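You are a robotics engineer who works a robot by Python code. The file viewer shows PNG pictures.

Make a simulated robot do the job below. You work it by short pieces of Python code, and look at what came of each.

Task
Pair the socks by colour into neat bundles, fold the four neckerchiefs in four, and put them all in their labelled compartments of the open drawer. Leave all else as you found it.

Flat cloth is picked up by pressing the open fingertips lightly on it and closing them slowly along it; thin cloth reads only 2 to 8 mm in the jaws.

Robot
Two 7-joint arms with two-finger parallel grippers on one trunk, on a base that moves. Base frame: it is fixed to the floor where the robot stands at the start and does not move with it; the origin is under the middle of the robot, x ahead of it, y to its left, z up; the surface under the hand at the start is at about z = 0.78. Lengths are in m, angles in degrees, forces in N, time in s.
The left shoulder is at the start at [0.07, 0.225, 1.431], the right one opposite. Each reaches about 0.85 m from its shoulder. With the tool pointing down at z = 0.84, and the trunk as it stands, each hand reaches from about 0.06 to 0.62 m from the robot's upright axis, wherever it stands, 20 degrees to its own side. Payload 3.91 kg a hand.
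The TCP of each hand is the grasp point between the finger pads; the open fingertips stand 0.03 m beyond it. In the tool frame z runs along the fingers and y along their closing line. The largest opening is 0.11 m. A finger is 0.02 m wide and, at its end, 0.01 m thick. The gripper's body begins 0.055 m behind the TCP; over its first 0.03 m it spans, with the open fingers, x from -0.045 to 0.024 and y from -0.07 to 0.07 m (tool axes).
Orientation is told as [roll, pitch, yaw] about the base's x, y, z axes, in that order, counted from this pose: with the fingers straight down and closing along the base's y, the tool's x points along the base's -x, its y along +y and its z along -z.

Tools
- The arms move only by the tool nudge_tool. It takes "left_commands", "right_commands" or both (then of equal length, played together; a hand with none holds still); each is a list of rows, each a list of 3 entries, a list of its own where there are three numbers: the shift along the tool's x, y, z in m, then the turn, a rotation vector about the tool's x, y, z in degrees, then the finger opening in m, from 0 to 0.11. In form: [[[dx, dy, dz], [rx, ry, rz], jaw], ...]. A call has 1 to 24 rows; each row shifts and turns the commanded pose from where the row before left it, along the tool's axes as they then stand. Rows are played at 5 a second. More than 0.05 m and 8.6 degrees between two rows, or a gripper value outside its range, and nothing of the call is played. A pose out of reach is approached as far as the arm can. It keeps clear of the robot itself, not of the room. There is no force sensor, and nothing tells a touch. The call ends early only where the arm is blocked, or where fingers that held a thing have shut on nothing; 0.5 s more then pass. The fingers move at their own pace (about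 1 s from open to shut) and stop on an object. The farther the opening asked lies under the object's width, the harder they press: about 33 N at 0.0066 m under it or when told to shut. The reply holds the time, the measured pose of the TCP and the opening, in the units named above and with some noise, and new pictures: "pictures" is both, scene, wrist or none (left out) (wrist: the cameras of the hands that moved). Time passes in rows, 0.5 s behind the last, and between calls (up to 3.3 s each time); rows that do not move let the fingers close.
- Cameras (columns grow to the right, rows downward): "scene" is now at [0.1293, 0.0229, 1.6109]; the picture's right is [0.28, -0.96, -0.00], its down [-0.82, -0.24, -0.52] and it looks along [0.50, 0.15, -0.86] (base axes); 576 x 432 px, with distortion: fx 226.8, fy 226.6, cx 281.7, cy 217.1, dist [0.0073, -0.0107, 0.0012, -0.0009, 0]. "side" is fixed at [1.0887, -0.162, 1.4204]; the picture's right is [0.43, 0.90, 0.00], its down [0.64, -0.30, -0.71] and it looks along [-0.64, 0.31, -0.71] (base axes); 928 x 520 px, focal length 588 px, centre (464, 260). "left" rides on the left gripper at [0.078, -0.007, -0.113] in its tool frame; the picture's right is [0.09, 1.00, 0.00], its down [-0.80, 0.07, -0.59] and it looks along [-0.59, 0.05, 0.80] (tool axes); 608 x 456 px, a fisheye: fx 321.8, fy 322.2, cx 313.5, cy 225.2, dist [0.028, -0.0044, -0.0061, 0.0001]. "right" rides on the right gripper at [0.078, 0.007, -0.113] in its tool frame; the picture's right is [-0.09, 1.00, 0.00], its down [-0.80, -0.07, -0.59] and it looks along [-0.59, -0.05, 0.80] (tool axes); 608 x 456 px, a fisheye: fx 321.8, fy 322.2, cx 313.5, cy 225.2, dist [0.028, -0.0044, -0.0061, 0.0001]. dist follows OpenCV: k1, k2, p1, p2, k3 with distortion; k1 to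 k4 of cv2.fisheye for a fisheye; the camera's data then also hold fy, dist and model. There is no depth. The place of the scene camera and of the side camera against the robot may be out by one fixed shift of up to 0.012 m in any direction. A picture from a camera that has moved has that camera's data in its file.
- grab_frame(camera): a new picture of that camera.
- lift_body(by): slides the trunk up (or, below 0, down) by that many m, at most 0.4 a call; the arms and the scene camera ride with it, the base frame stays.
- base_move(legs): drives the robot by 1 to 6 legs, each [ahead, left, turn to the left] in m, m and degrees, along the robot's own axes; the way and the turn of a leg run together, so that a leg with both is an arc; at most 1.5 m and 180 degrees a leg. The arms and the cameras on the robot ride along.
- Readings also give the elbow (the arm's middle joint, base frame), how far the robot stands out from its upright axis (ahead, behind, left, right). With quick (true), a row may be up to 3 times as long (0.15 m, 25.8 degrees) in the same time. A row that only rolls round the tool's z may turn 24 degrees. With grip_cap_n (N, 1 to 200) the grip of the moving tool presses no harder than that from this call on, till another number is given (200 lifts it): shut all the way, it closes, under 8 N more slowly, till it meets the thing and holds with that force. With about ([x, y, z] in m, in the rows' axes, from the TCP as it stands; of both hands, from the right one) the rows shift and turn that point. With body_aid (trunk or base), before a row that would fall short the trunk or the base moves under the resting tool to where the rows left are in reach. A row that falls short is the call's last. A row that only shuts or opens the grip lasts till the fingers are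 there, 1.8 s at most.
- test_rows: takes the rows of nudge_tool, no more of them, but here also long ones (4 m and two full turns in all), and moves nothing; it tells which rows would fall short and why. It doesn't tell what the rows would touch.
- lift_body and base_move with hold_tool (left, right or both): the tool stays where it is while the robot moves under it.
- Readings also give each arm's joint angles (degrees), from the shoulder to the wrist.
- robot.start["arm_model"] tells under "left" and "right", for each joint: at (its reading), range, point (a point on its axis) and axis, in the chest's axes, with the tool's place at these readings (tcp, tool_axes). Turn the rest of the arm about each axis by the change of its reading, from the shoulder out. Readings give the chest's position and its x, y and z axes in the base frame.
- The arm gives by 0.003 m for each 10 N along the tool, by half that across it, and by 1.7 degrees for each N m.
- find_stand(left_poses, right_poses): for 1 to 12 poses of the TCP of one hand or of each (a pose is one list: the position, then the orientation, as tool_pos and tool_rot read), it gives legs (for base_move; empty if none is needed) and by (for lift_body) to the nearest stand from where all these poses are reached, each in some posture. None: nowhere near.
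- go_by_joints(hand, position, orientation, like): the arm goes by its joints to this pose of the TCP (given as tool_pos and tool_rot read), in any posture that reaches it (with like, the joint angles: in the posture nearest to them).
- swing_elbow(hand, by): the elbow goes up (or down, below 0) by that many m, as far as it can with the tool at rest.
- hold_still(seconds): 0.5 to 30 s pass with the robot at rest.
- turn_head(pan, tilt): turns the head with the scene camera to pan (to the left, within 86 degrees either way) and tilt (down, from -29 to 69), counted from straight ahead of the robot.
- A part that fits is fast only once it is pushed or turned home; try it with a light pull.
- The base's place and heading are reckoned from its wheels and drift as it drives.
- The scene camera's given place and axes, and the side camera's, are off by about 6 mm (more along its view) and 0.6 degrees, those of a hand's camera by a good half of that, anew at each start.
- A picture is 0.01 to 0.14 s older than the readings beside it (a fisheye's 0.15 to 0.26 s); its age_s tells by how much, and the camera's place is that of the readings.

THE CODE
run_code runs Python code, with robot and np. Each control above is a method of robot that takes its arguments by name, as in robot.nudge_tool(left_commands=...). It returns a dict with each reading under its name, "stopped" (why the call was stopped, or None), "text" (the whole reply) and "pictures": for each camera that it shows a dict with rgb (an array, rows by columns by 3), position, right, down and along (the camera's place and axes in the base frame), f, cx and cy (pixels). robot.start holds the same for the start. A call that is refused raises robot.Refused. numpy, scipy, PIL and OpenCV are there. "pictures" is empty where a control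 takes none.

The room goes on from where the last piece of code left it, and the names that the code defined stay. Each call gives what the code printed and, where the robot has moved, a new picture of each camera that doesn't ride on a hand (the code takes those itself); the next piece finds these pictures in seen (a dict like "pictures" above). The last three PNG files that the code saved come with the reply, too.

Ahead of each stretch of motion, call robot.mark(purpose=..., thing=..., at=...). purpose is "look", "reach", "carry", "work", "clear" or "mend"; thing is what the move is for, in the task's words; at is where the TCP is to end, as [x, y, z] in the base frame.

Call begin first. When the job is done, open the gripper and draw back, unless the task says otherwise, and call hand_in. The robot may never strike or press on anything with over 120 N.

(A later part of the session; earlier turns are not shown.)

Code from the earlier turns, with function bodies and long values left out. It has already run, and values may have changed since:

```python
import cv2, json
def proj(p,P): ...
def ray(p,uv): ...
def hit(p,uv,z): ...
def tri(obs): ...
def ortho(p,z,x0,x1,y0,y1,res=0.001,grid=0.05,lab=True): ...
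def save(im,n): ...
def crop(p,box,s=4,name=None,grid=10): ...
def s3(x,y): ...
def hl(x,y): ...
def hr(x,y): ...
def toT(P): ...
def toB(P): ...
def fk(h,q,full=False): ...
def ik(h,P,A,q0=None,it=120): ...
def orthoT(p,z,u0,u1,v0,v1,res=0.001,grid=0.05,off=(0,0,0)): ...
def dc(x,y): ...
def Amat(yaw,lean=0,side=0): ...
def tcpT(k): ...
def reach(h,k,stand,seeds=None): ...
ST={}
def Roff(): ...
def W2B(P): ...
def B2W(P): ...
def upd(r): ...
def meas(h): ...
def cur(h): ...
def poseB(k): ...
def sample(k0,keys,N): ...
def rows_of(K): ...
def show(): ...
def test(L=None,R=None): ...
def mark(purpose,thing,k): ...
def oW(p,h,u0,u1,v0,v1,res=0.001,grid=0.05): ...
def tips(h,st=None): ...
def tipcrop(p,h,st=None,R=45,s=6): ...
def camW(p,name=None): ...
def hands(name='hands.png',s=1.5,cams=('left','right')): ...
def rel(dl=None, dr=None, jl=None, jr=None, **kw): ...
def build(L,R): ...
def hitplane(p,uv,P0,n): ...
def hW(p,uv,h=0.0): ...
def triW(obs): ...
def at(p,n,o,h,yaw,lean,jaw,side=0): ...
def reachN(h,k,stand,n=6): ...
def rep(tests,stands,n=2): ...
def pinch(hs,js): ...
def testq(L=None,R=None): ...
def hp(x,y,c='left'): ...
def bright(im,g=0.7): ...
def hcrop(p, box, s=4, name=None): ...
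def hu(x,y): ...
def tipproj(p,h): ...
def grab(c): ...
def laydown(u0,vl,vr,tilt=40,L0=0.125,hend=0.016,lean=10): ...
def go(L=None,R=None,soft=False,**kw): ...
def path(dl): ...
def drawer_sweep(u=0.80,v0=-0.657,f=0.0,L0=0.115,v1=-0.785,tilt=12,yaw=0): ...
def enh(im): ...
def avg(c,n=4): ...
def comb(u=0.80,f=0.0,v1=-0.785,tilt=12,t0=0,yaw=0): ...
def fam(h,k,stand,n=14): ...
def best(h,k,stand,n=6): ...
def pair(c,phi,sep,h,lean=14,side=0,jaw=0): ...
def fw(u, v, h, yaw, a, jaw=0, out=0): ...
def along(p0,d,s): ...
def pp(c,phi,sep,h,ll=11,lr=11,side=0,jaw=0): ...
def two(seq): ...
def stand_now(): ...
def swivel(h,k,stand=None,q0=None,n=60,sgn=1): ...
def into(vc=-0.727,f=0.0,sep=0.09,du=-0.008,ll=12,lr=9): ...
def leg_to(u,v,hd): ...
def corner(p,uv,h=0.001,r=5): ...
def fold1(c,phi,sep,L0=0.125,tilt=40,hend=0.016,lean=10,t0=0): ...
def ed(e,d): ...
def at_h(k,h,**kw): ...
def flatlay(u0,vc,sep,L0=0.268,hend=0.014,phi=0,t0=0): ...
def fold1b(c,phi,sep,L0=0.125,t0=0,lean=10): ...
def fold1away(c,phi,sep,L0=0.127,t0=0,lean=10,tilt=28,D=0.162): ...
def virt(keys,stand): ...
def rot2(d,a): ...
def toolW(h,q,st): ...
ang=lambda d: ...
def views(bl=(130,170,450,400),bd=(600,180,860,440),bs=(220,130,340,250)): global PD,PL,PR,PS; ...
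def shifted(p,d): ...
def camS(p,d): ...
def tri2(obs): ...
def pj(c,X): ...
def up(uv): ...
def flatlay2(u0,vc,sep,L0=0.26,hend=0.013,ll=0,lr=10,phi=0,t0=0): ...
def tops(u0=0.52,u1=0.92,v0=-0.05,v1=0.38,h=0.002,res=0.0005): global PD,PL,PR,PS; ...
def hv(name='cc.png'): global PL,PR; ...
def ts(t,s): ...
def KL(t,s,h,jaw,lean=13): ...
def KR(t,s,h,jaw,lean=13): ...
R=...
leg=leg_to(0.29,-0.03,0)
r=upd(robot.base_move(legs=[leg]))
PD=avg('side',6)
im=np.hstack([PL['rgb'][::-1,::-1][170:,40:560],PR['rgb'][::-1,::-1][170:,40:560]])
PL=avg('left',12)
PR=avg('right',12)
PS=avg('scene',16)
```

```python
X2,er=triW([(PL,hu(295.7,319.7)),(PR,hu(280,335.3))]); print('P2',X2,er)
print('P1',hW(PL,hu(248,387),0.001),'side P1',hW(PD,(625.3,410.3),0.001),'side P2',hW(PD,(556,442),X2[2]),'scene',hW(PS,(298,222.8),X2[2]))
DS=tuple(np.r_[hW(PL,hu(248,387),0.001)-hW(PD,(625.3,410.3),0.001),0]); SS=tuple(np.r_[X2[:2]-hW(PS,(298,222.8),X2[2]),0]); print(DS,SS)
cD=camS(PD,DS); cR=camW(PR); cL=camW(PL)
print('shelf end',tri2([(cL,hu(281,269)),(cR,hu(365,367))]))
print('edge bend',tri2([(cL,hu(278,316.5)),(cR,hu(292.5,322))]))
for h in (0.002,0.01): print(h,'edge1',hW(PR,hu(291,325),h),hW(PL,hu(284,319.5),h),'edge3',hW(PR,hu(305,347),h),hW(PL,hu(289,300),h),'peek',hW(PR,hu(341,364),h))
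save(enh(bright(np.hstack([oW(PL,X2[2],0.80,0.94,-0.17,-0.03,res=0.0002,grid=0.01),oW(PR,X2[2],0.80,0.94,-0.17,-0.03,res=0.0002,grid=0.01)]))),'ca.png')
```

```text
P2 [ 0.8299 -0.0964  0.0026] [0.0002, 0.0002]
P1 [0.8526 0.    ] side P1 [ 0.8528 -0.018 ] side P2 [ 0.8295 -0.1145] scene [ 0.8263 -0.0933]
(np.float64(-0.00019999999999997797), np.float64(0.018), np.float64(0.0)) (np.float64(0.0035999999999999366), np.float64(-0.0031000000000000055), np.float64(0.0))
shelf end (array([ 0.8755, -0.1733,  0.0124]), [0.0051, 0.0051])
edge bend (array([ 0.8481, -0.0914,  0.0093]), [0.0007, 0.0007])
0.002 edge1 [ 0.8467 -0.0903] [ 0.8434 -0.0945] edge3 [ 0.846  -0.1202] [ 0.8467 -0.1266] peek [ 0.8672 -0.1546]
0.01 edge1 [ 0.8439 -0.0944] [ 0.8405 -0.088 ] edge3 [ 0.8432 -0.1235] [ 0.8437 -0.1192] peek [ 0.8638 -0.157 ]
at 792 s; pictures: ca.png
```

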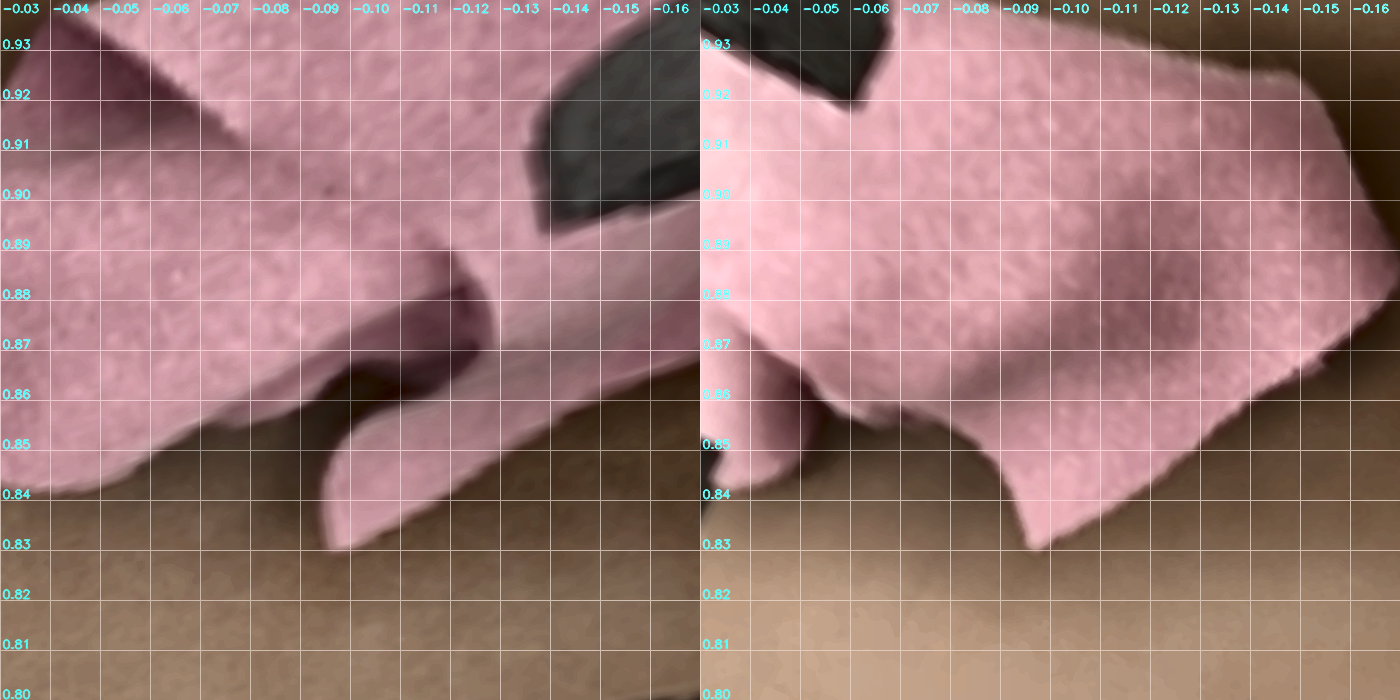

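```python
kP=(0.8531,-0.1053,0.002,33,20,0,0.022)
R=[(5,(0.825,-0.13,0.10,48,17,-2,0.022)),(10,(0.846,-0.11,0.032,34,20,0,0.022)),(12,(0.8515,-0.1063,0.013,33,20,0,0.022)),(15,kP)]
print(testq(None,R))
mark('reach','pink neckerchief',kP)
go(None,R); show()
PL=avg('left',5); PR=avg('right',5)
save(enh(hcrop(PL,(185,230,330,395),6)),'ca.png'); save(enh(hcrop(PR,(200,180,420,350),5)),'cb.png')
```

```text
every row is in reach
   right off [0.1 0.4 2.5] [0.1 0.  0. ] w 0.0217
left uvh [0.7798 0.0211 0.1797] ypr [-81.7  19.9   7.8] w 0.0356 q [72.1, 38.2, -91.0, 99.1, -58.0, -14.7, 63.2]
right uvh [ 0.8532 -0.1049  0.0045] ypr [33.1 20.   0. ] w 0.0217 q [66.8, 18.0, -114.7, 61.9, -32.1, -10.2, 101.3]
t 794.8 base [ 0.282 -0.035] 0.1 chest z 1.3624 stopped None
at 795 s; pictures: scene, side, ca.png, cb.png
```

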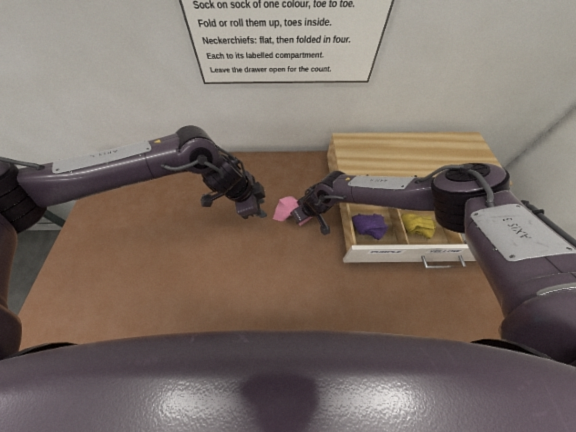

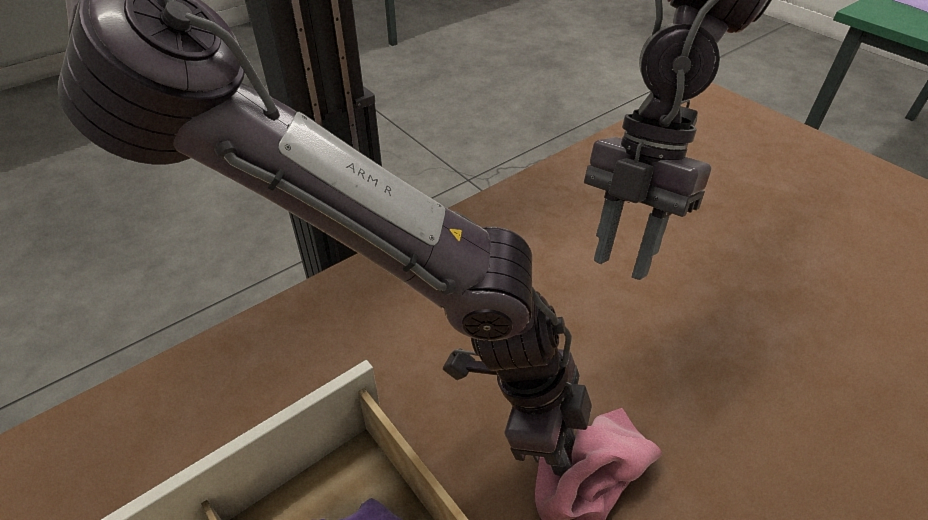

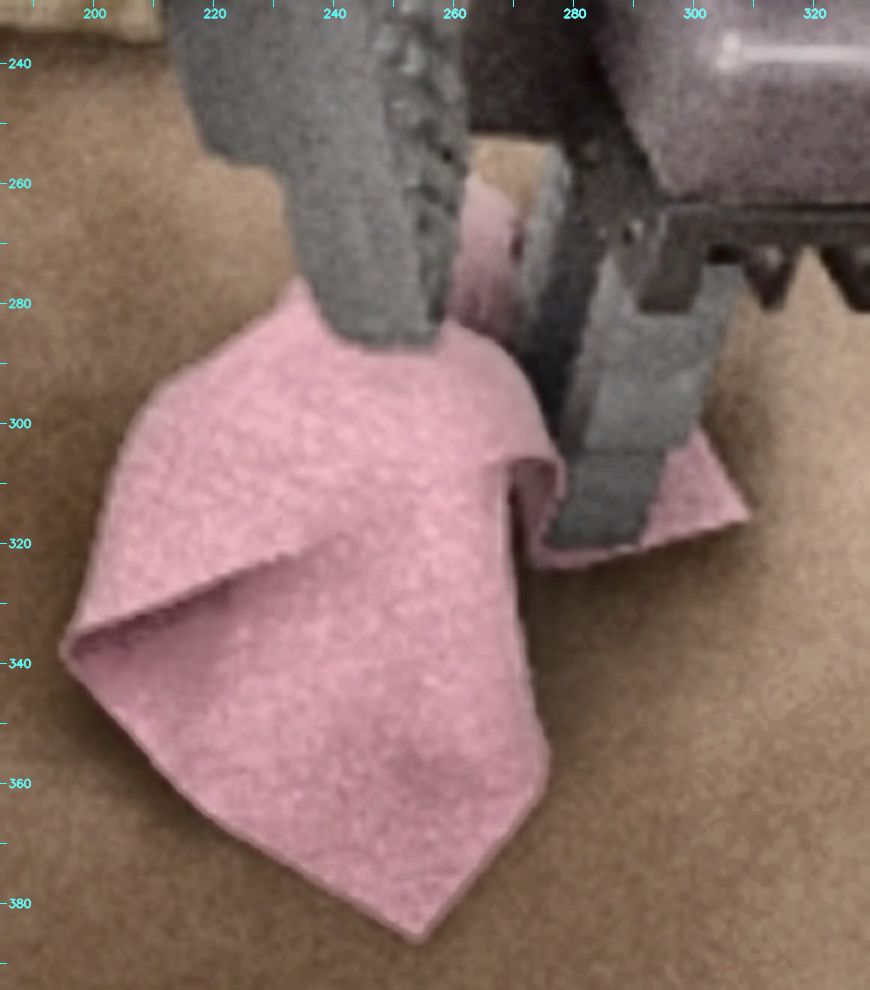

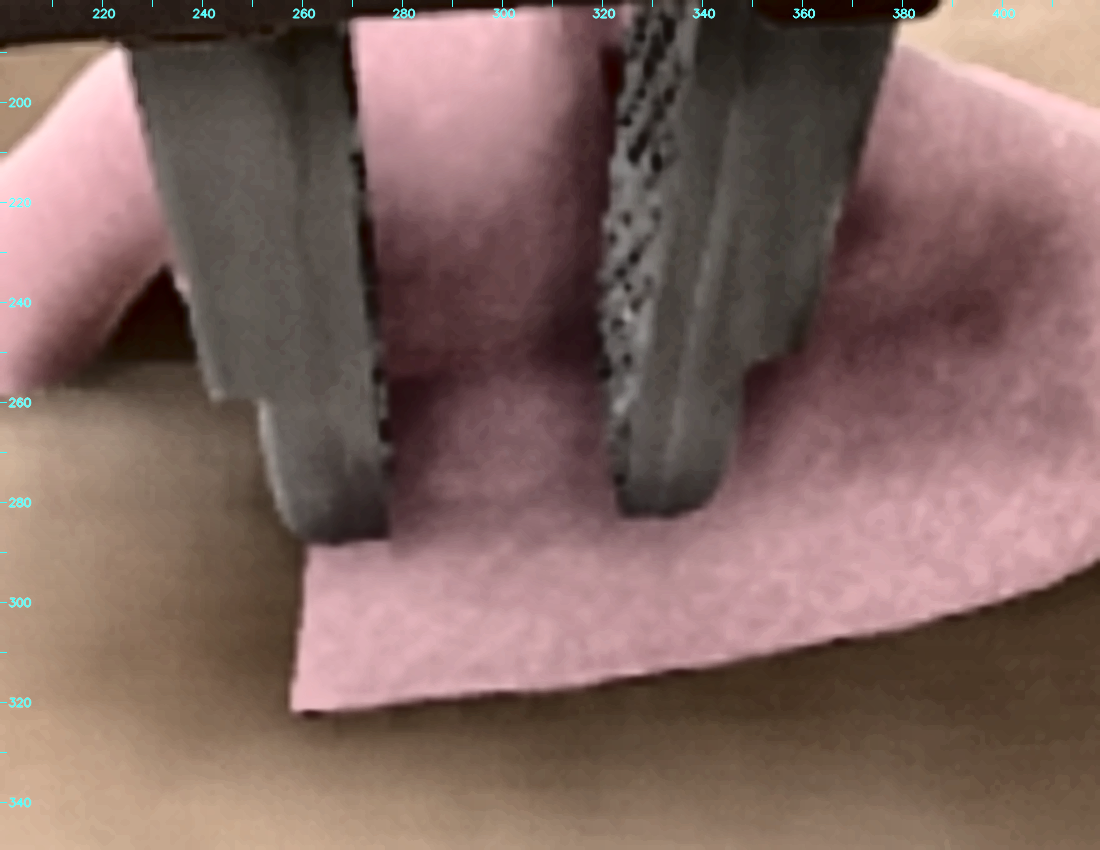

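```python
pinch('r',[0.016,0.012,0])
assert ST['right_width']>0.0008
kR=(0.86,-0.05,0.31,86,9,-22,0)
R=[(3,(0.851,-0.105,0.03,35,20,0,0)),(9,(0.85,-0.095,0.13,52,16,-7,0)),(15,(0.856,-0.07,0.24,72,12,-16,0)),(20,kR)]
L=[(4,(0.775,0.04,0.178,-79,20,7,0.036)),(15,(0.752,0.135,0.14,-58,32,0,0.036)),(20,(0.752,0.135,0.14,-58,32,0,0.036))]
print(testq(L,R))
mark('work','pink neckerchief',kR)
go(L,R); show()
views(bl=(130,170,450,400),bd=(540,200,800,500),bs=(235,130,335,240))
```

```text
pinch 0.0356 0.002 6.9
every row is in reach
   left off [0.3 0.8 0.1] [-0.1 -0.3 -0.1] w 0.0356
   right off [-0.2 -1.   0.1] [-0.1  0.   0.3] w 0.0018
left uvh [0.7523 0.1358 0.1401] ypr [-58.1  31.7  -0.1] w 0.0356 q [58.1, 63.9, -89.0, 106.7, -36.4, -7.8, 62.2]
right uvh [ 0.8598 -0.051   0.3101] ypr [ 85.9   9.  -21.7] w 0.0018 q [106.2, 19.7, -110.7, 93.8, -61.1, -5.7, 80.4]
t 806.4 base [ 0.282 -0.035] 0.1 chest z 1.3628 stopped None
at 808 s; pictures: scene, side, ca.png, cb.png, cc.png
```

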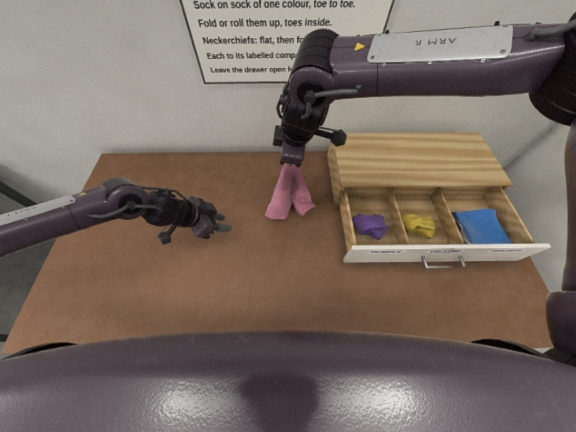

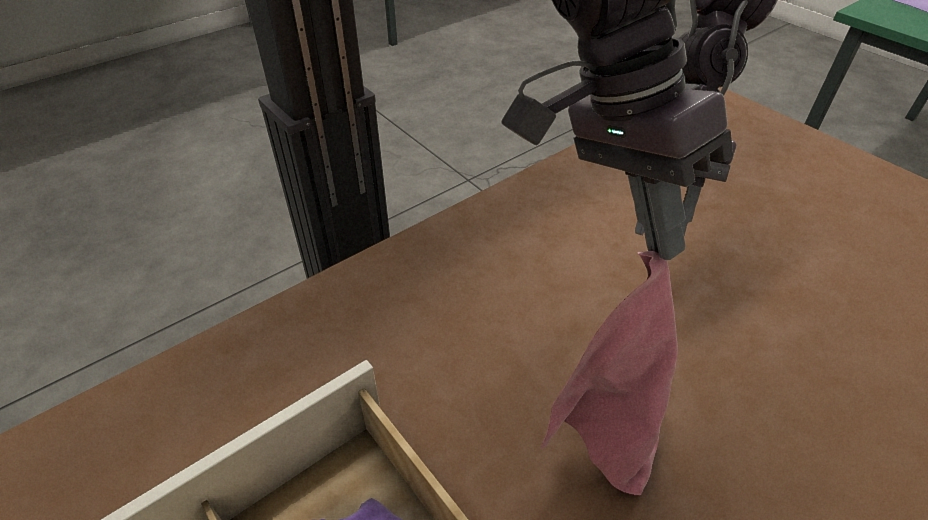

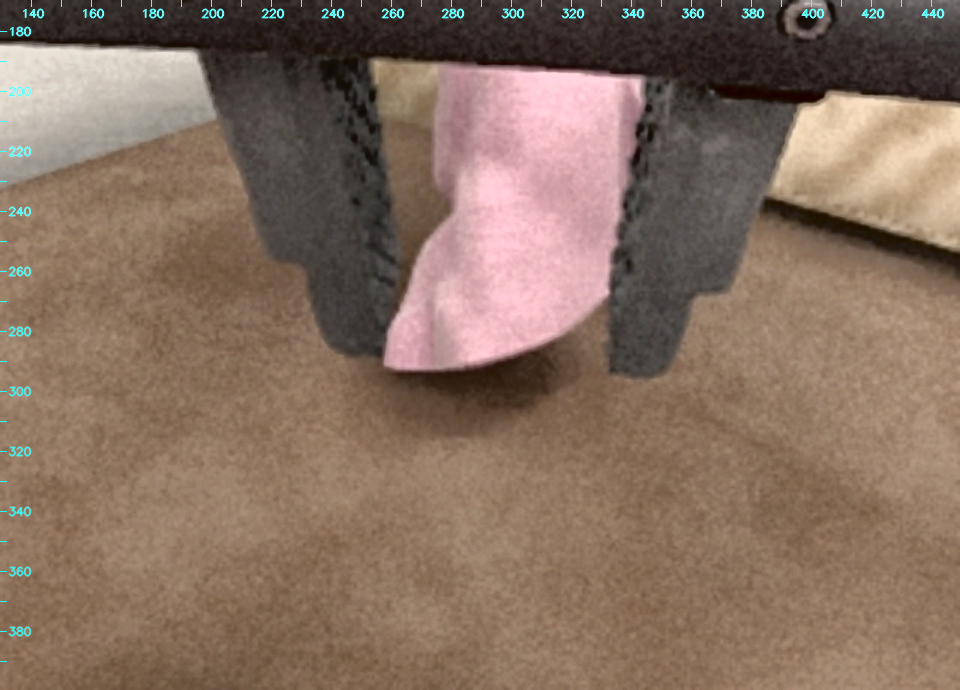

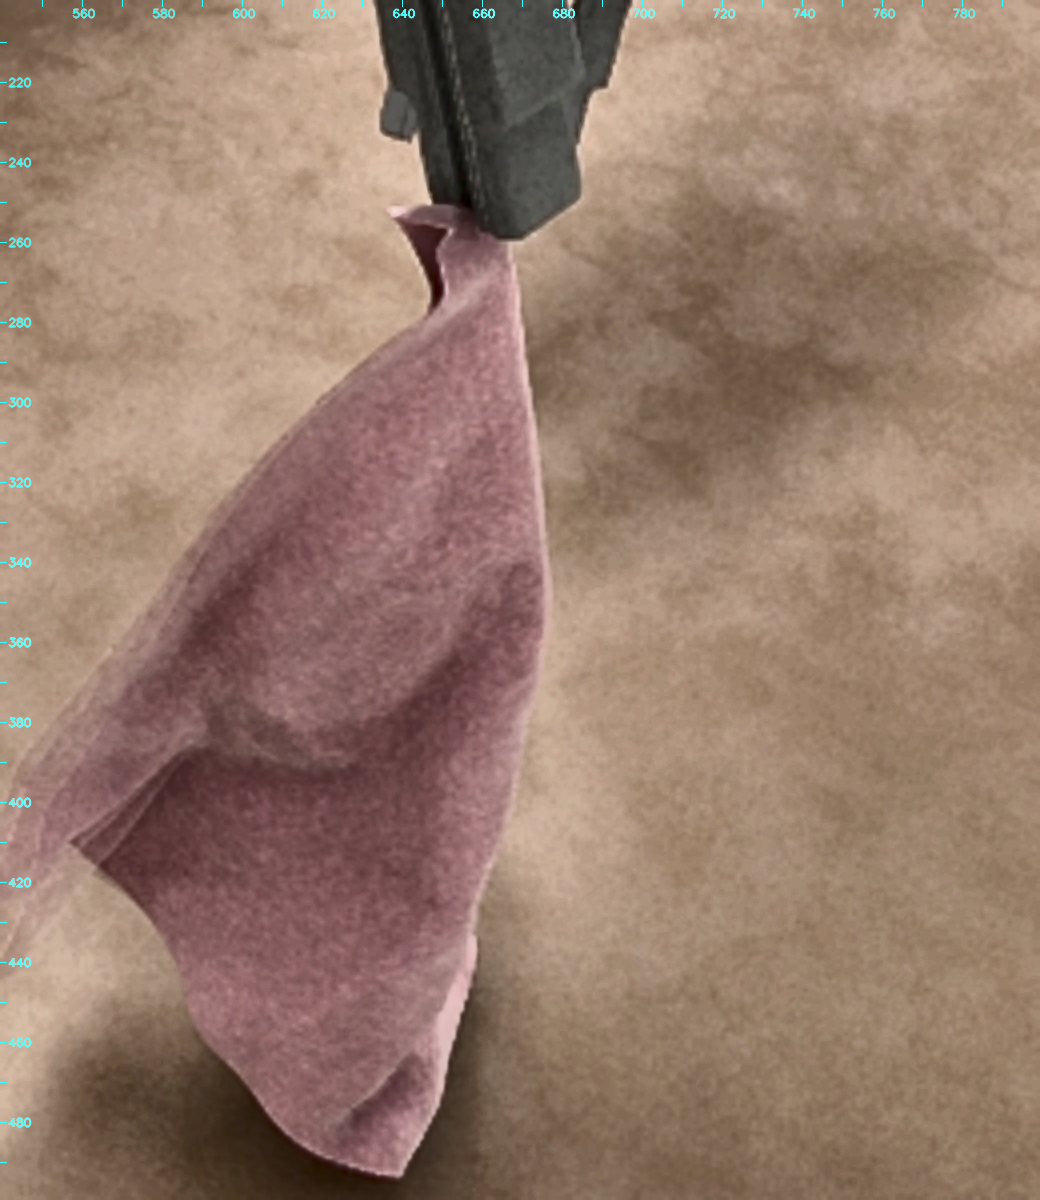

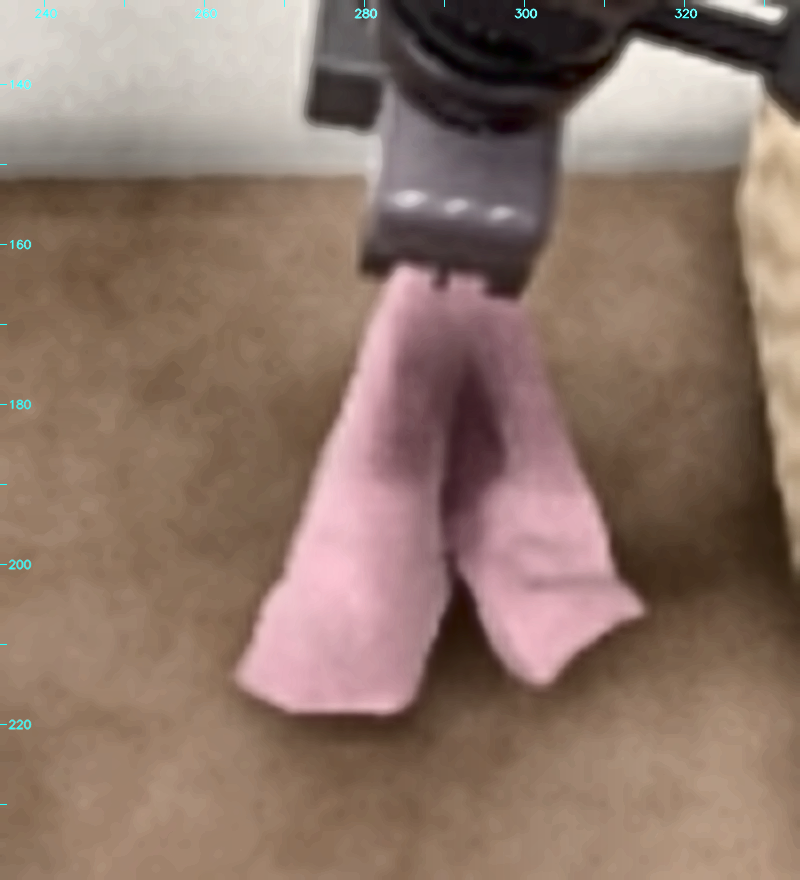

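```python
PL=avg('left',5); PR=avg('right',5); PS=avg('scene',8); PD=avg('side',5)
save(enh(hcrop(PR,(130,170,430,455),4)),'ca.png')
save(enh(hcrop(PL,(230,180,370,320),7)),'cb.png')
save(enh(bright(crop(PS,(255,155,325,230),12))),'cc.png')
cS=camS(PS,SS); cL=camW(PL); cR=camW(PR); cD=camS(PD,DS)
print('corner',tri2([(cL,hu(258,291)),(cS,(264,214))]))
print('near fold',tri2([(cL,hu(332,268)),(cS,(285,218))]))
print('right tip',tri2([(cD,(545,446)),(cS,(315,206))]),tri2([(cD,(545,446)),(cS,(302,215))]))
print('bottom',hW(PD,(639,493),0.002))
```

```text
corner (array([0.8597, 0.035 , 0.0314]), [0.0075, 0.0075])
near fold (array([ 0.8257, -0.046 ,  0.0442]), [0.0014, 0.0014])
right tip (array([ 0.8512, -0.1497,  0.09  ]), [0.0011, 0.0011]) (array([ 0.8392, -0.1164,  0.0362]), [0.0092, 0.0092])
bottom [ 0.9293 -0.0867]
at 808 s; pictures: ca.png, cb.png, cc.png
```

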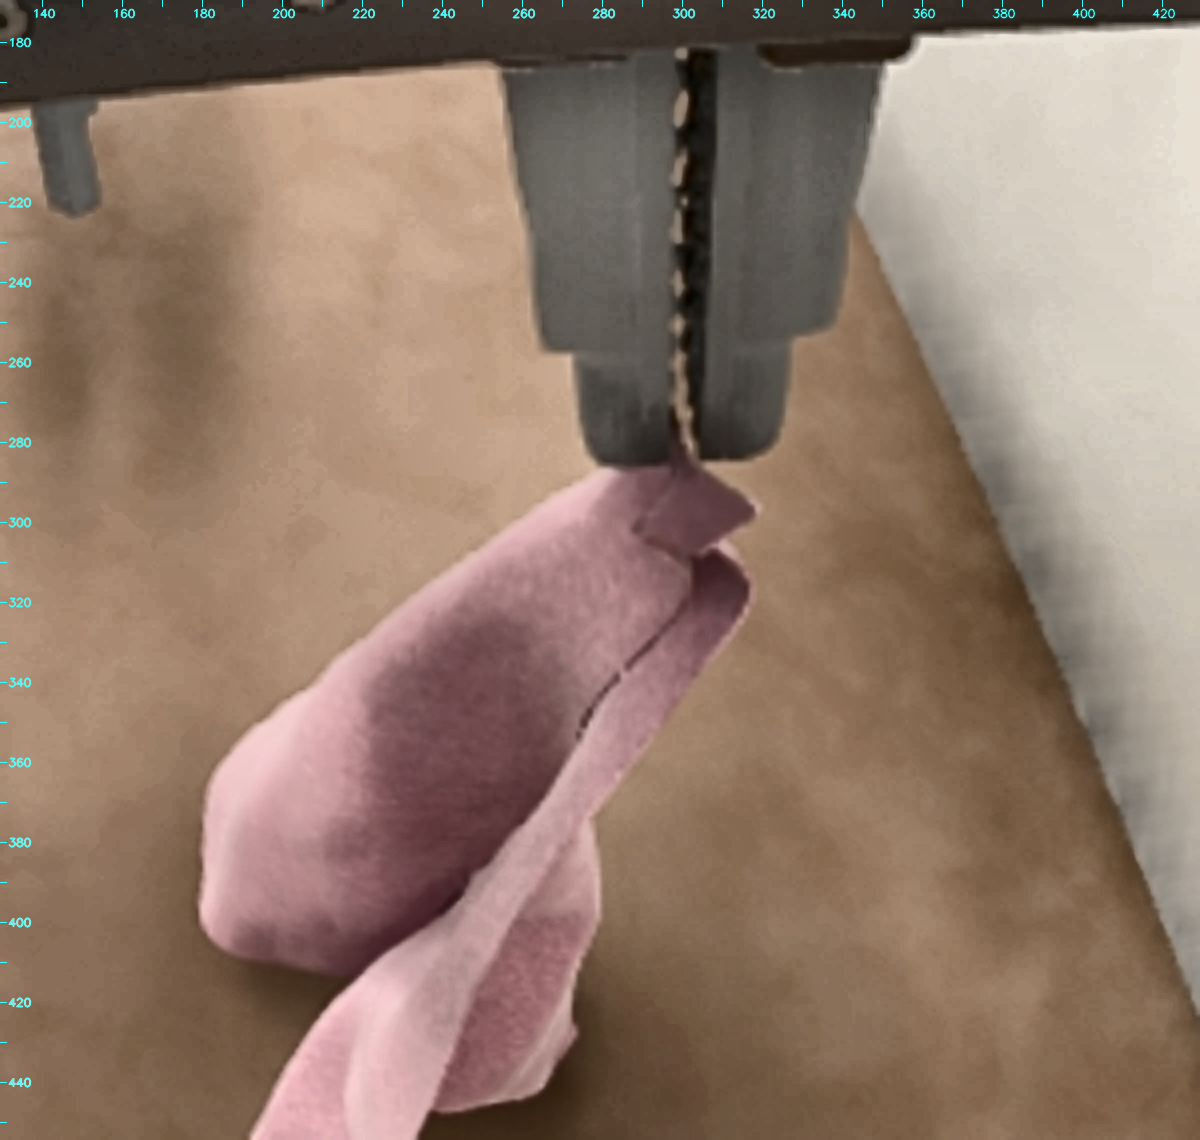

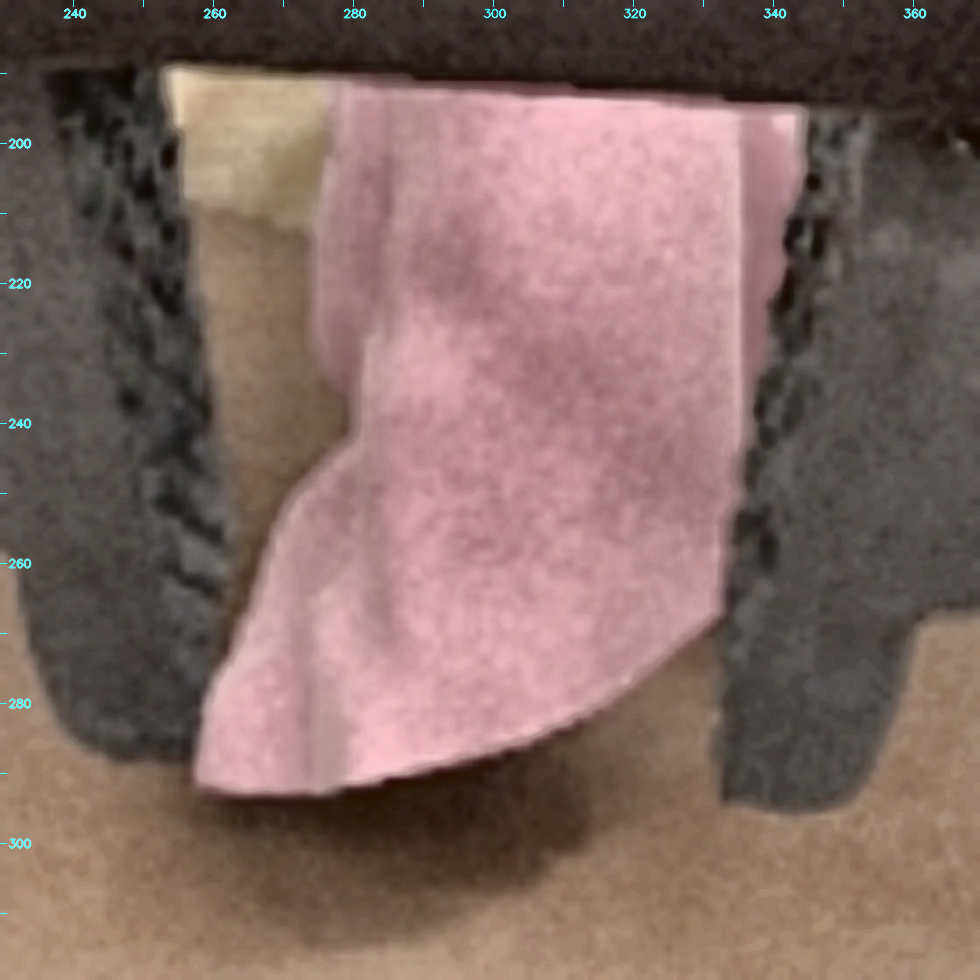

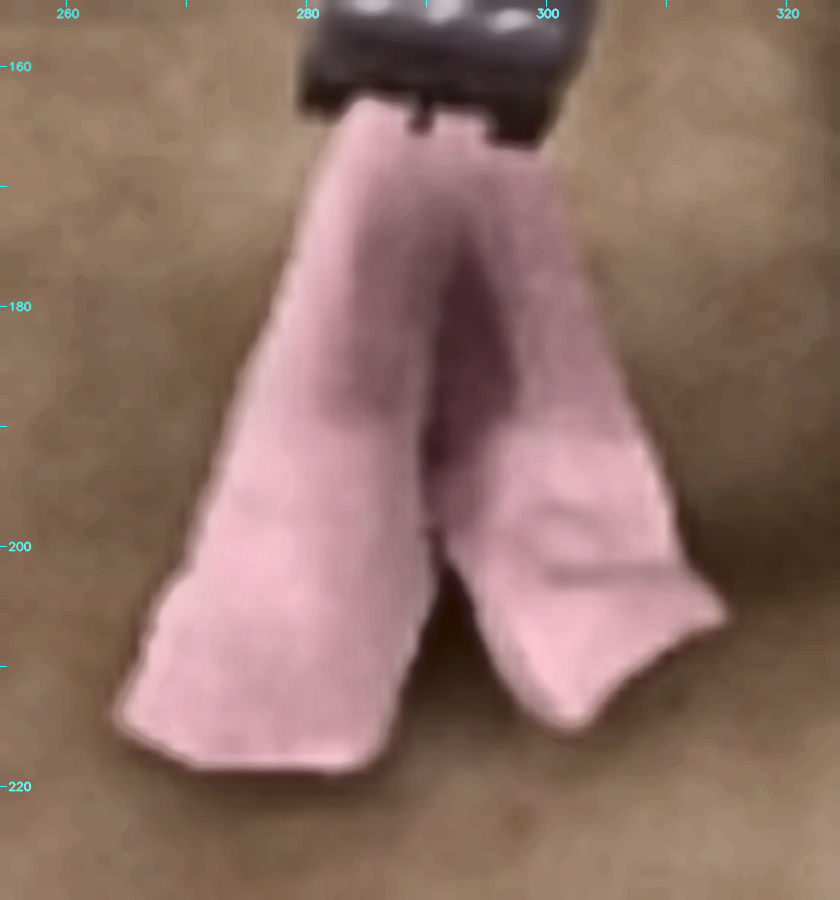

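```python
kR=fw(0.78,-0.035,0.362,114,20,0,out=9); print(np.round(kR,2))
kL=(0.752,0.135,0.135,-92,58,0,0.036)
R=[(4,fw(0.85,-0.049,0.35,92,21,0,out=9)),(14,kR)]
L=[(14,kL)]
print(testq(L,R)); print(testq(L+[(20,(0.742,0.015,0.12,-99,60,0,0.036))],R+[(20,kR)]))
```

```text
[ 7.8000e-01 -4.0000e-02  3.6000e-01  1.1553e+02  5.5000e-01 -1.8210e+01
  0.0000e+00]
every row is in reach
every row is in reach
at 808 s; pictures: scene, side
```

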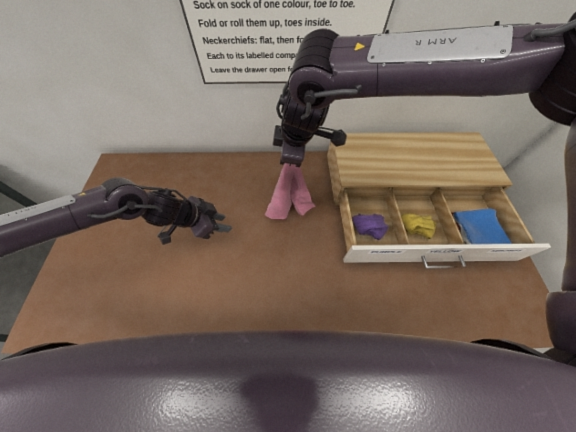

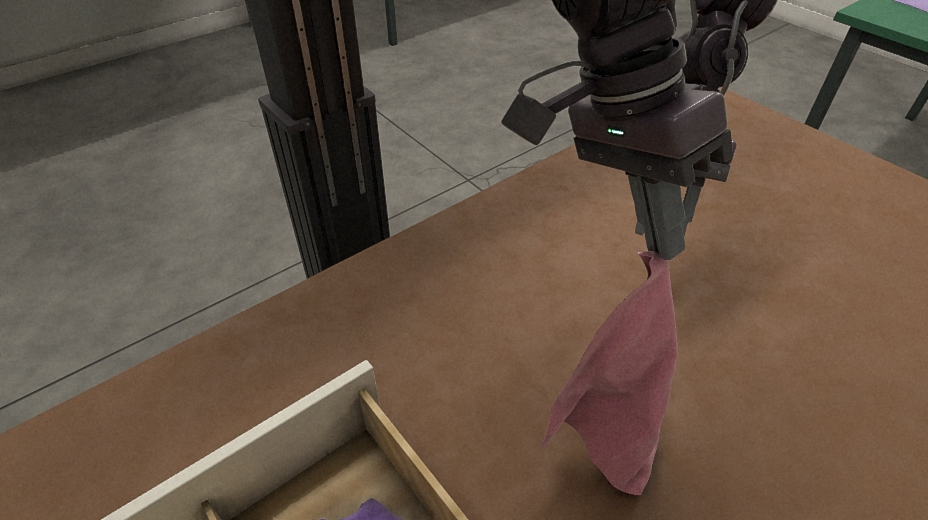

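```python
mark('reach','pink neckerchief',(0.742,0.015,0.12,-99,60,0,0.036))
go(L,R); show()
for i in range(6): grab('scene')
PL=avg('left',3); PR=avg('right',3); PS=avg('scene',4); PD=avg('side',3)
save(enh(hcrop(PR,(60,170,400,455),3)),'ca.png')
save(enh(hcrop(PL,(170,170,430,400),4)),'cb.png')
save(enh(bright(crop(PS,(225,155,335,260),9))),'cc.png')
```

```text
left off [-0.6  0.1 -0.1] [-0.2  0.3  0.4] w 0.0356
   right off [-0.8  0.2 -0.4] [-0.2  0.1 -0.3] w 0.0018
left uvh [0.7514 0.1351 0.1349] ypr [-92.2  58.3   0.4] w 0.0356 q [58.3, 55.1, -94.4, 76.8, -34.9, 44.6, 24.0]
right uvh [ 0.7792 -0.0348  0.3616] ypr [115.3   0.7 -18.5] w 0.0018 q [116.4, 21.3, -108.5, 107.2, -64.7, 4.8, 62.0]
t 811.0 base [ 0.282 -0.035] 0.1 chest z 1.3628 stopped None
at 813 s; pictures: scene, side, ca.png, cb.png, cc.png
```

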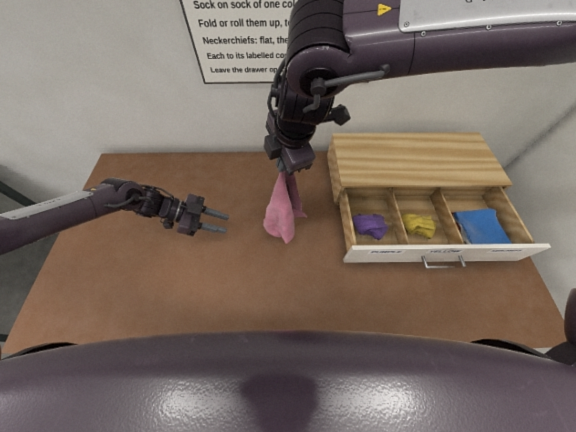

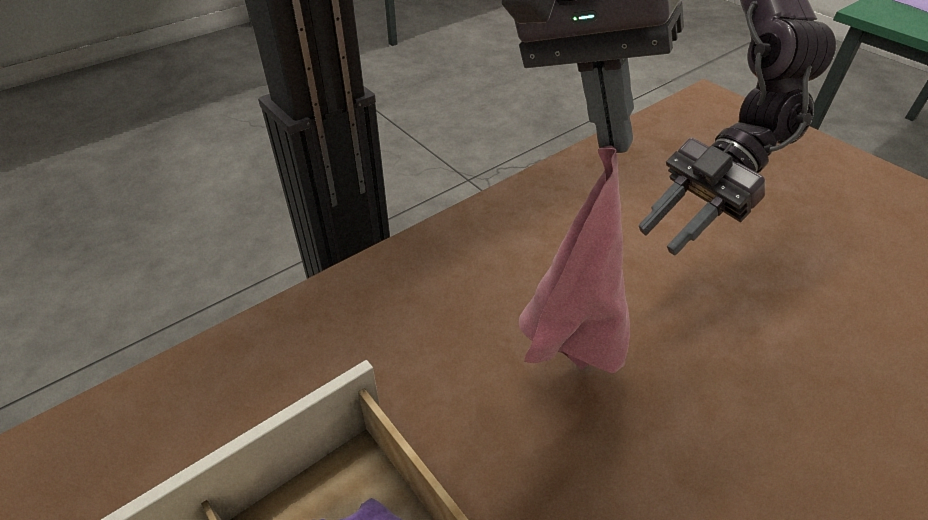

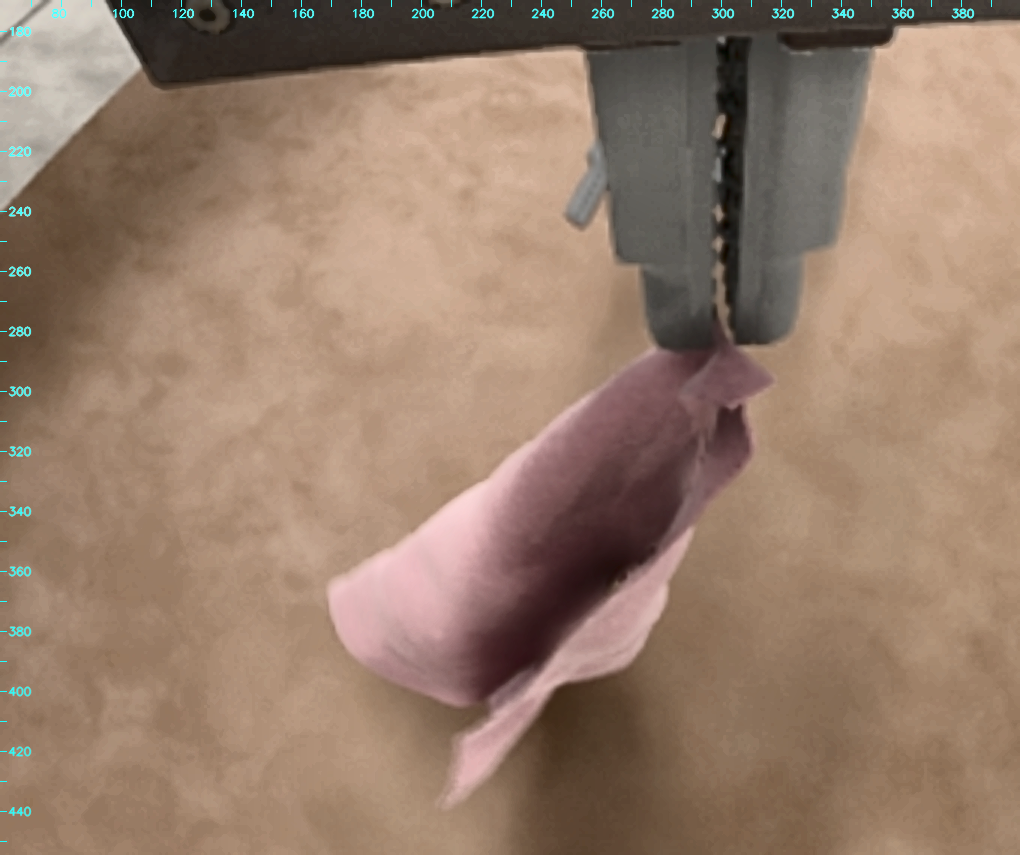

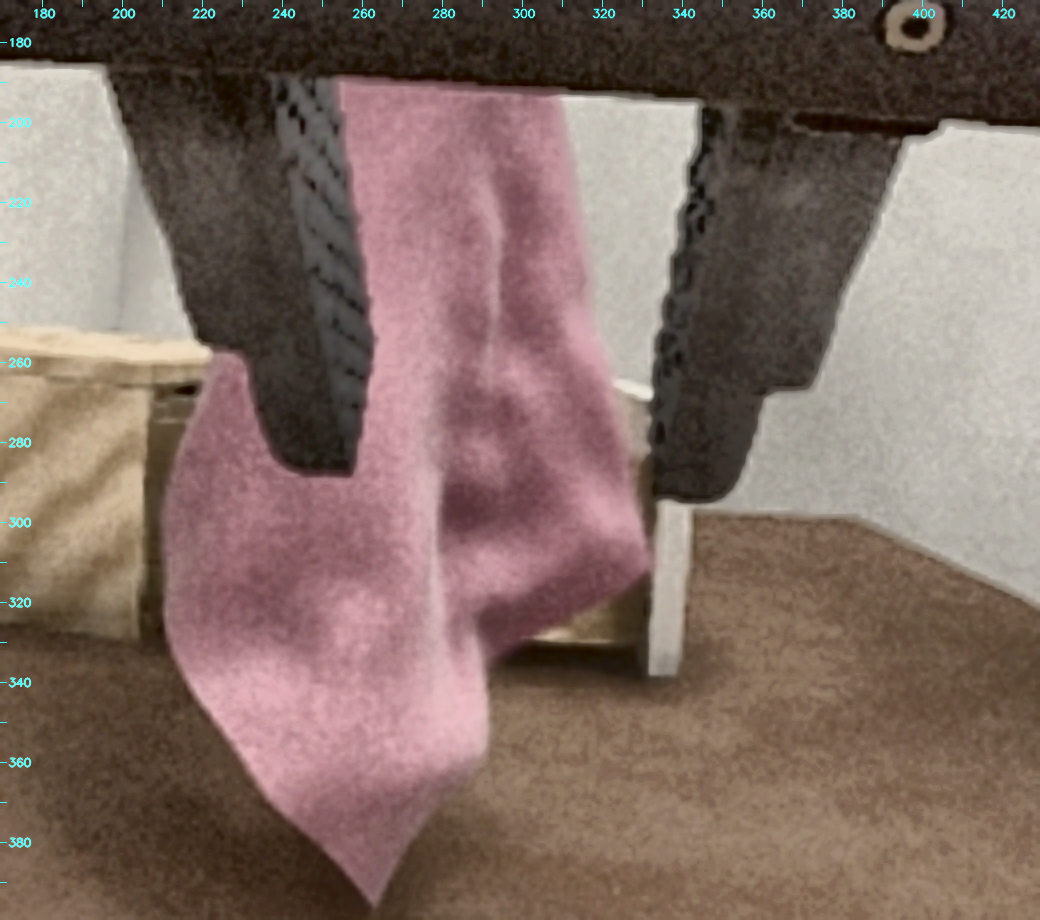

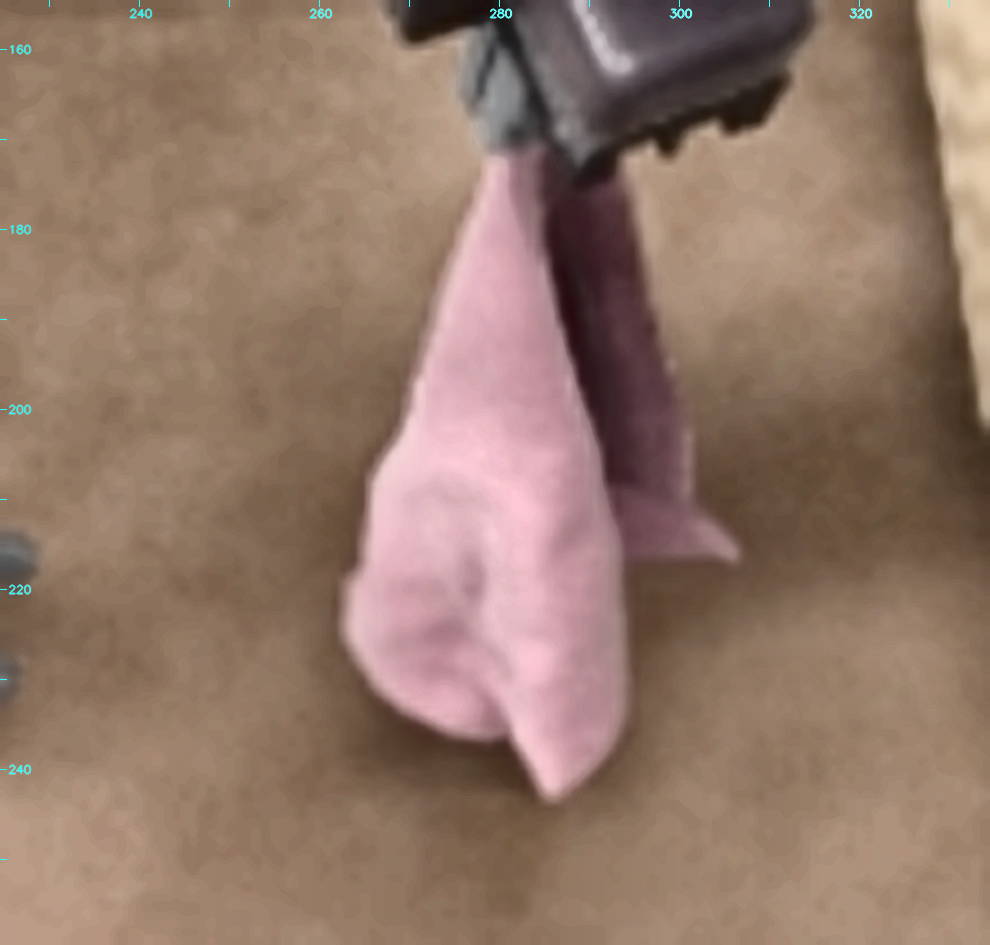

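```python
PL=avg('left',4); PR=avg('right',4); PS=avg('scene',8); PD=avg('side',4)
cS=camS(PS,SS); cL=camW(PL); cR=camW(PR); cD=camS(PD,DS)
save(enh(hcrop(PR,(150,280,330,450),6)),'ca.png')
save(enh(hcrop(PL,(200,180,350,405),5)),'cb.png')
save(enh(bright(crop(PD,(505,140,645,385),4))),'cc.png')
print('near tip L+R',tri2([(cL,hu(332,312)),(cR,hu(169,366))]),'L+S',tri2([(cL,hu(332,312)),(cS,(286,243.5))]),'R+S',tri2([(cR,hu(169,366)),(cS,(286,243.5))]))
print('other tip R+S',tri2([(cR,hu(207,438)),(cS,(306.5,216.5))]))
print('bottom',tri2([(cL,hu(263,396)),(cS,(278,232))]))
```

```text
near tip L+R (array([ 0.7099, -0.0527,  0.0864]), [0.0, 0.0]) L+S (array([ 0.7097, -0.0481,  0.0868]), [0.0008, 0.0008]) R+S (array([ 0.71  , -0.0499,  0.0821]), [0.0021, 0.0021])
other tip R+S (array([ 0.7862, -0.1135,  0.1272]), [0.0003, 0.0003])
bottom (array([ 7.836e-01, -1.910e-02,  4.000e-04]), [0.0076, 0.0076])
at 813 s; pictures: ca.png, cb.png, cc.png
```

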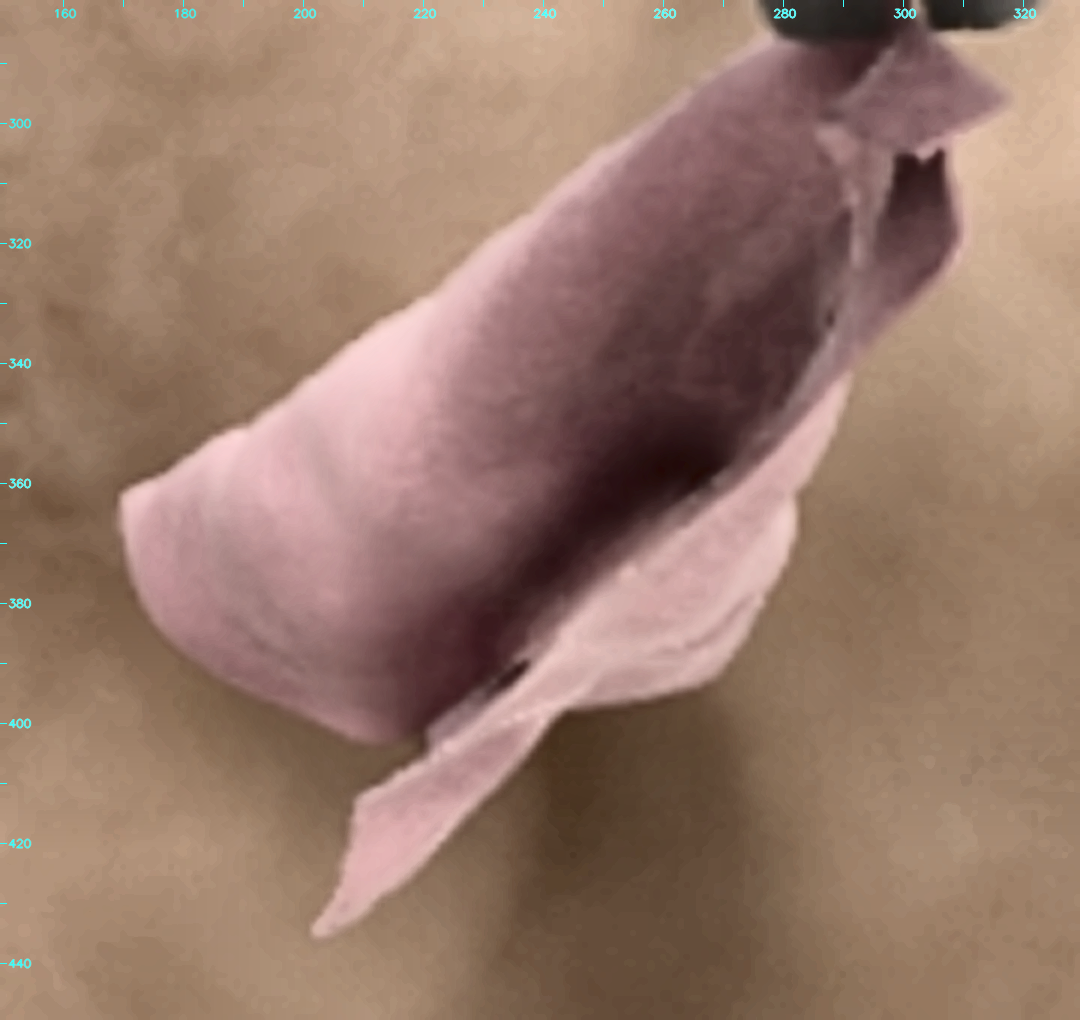

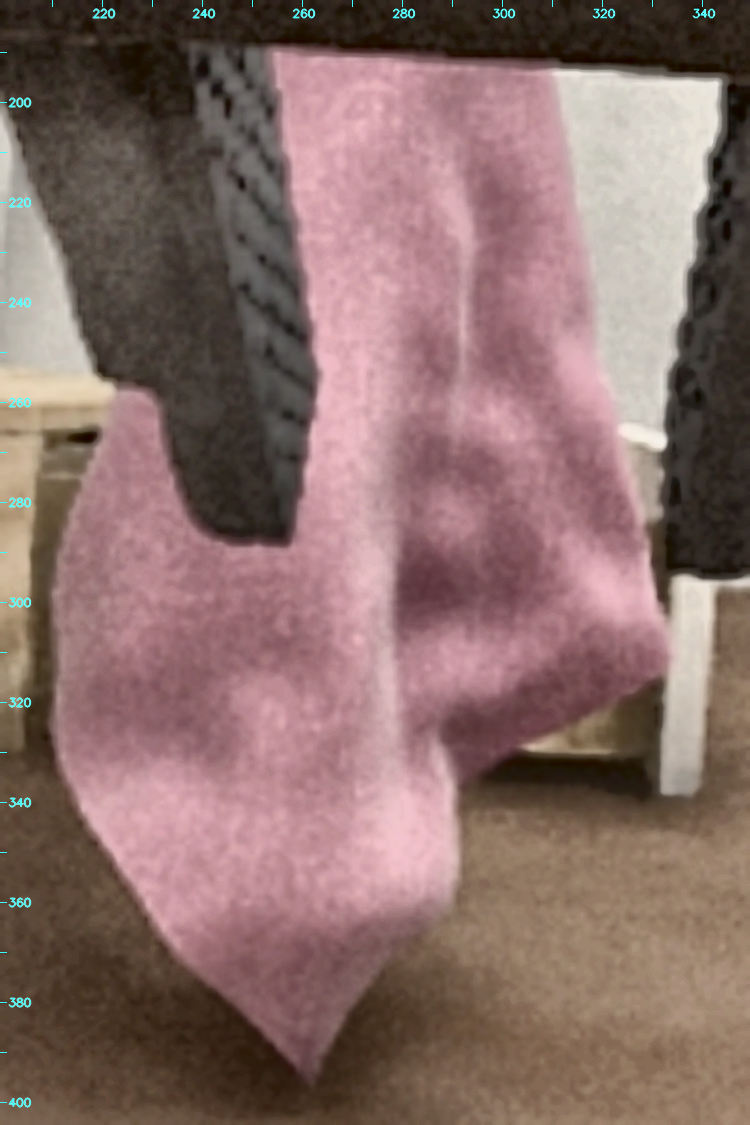

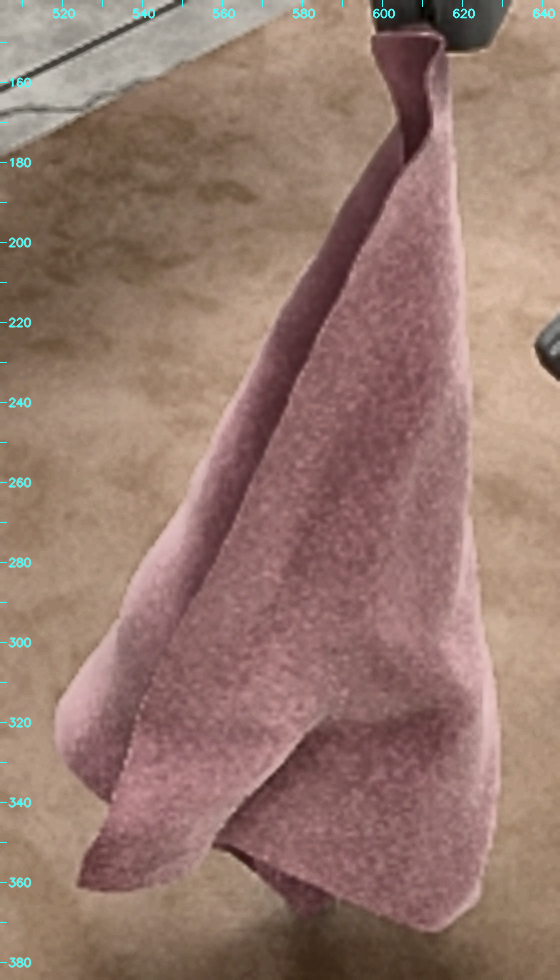

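```python
kR=(0.845,-0.06,0.365,-6,12,-10,0)
R=[(10,(0.815,-0.05,0.365,55,6,-15,0)),(20,kR)]
kL=(0.70,0.035,0.15,-34,60,0,0.036)
L=[(10,(0.70,0.11,0.145,-64,59,0,0.036)),(20,kL)]
print(testq(L,R))
kG=(0.795,-0.035,0.14,-30,60,0,0.036)
vc=0.03
def pq(c,sep,h,tilt,ll=0,jaw=0):
    l,_=pp(c,0,sep,h,ll,10,side=tilt,jaw=jaw); return l,(c[0],c[1]-sep/2,h,0,tilt*0.85,6,jaw)
prof=[(0.868,0.305,34),(0.835,0.24,32),(0.768,0.17,31),(0.70,0.10,34),(0.643,0.048,39),(0.596,0.013,43)]
L2=L+[(26,kG)]+[(40+5*i,pq((u,vc),0.24,h,t)[0]) for i,(u,h,t) in enumerate(prof)]
R2=R+[(26,kR)]+[(40+5*i,pq((u,vc),0.24,h,t)[1]) for i,(u,h,t) in enumerate(prof)]
print(testq(L2,R2))
```

```text
every row is in reach
every row is in reach
at 813 s; pictures: scene, side
```

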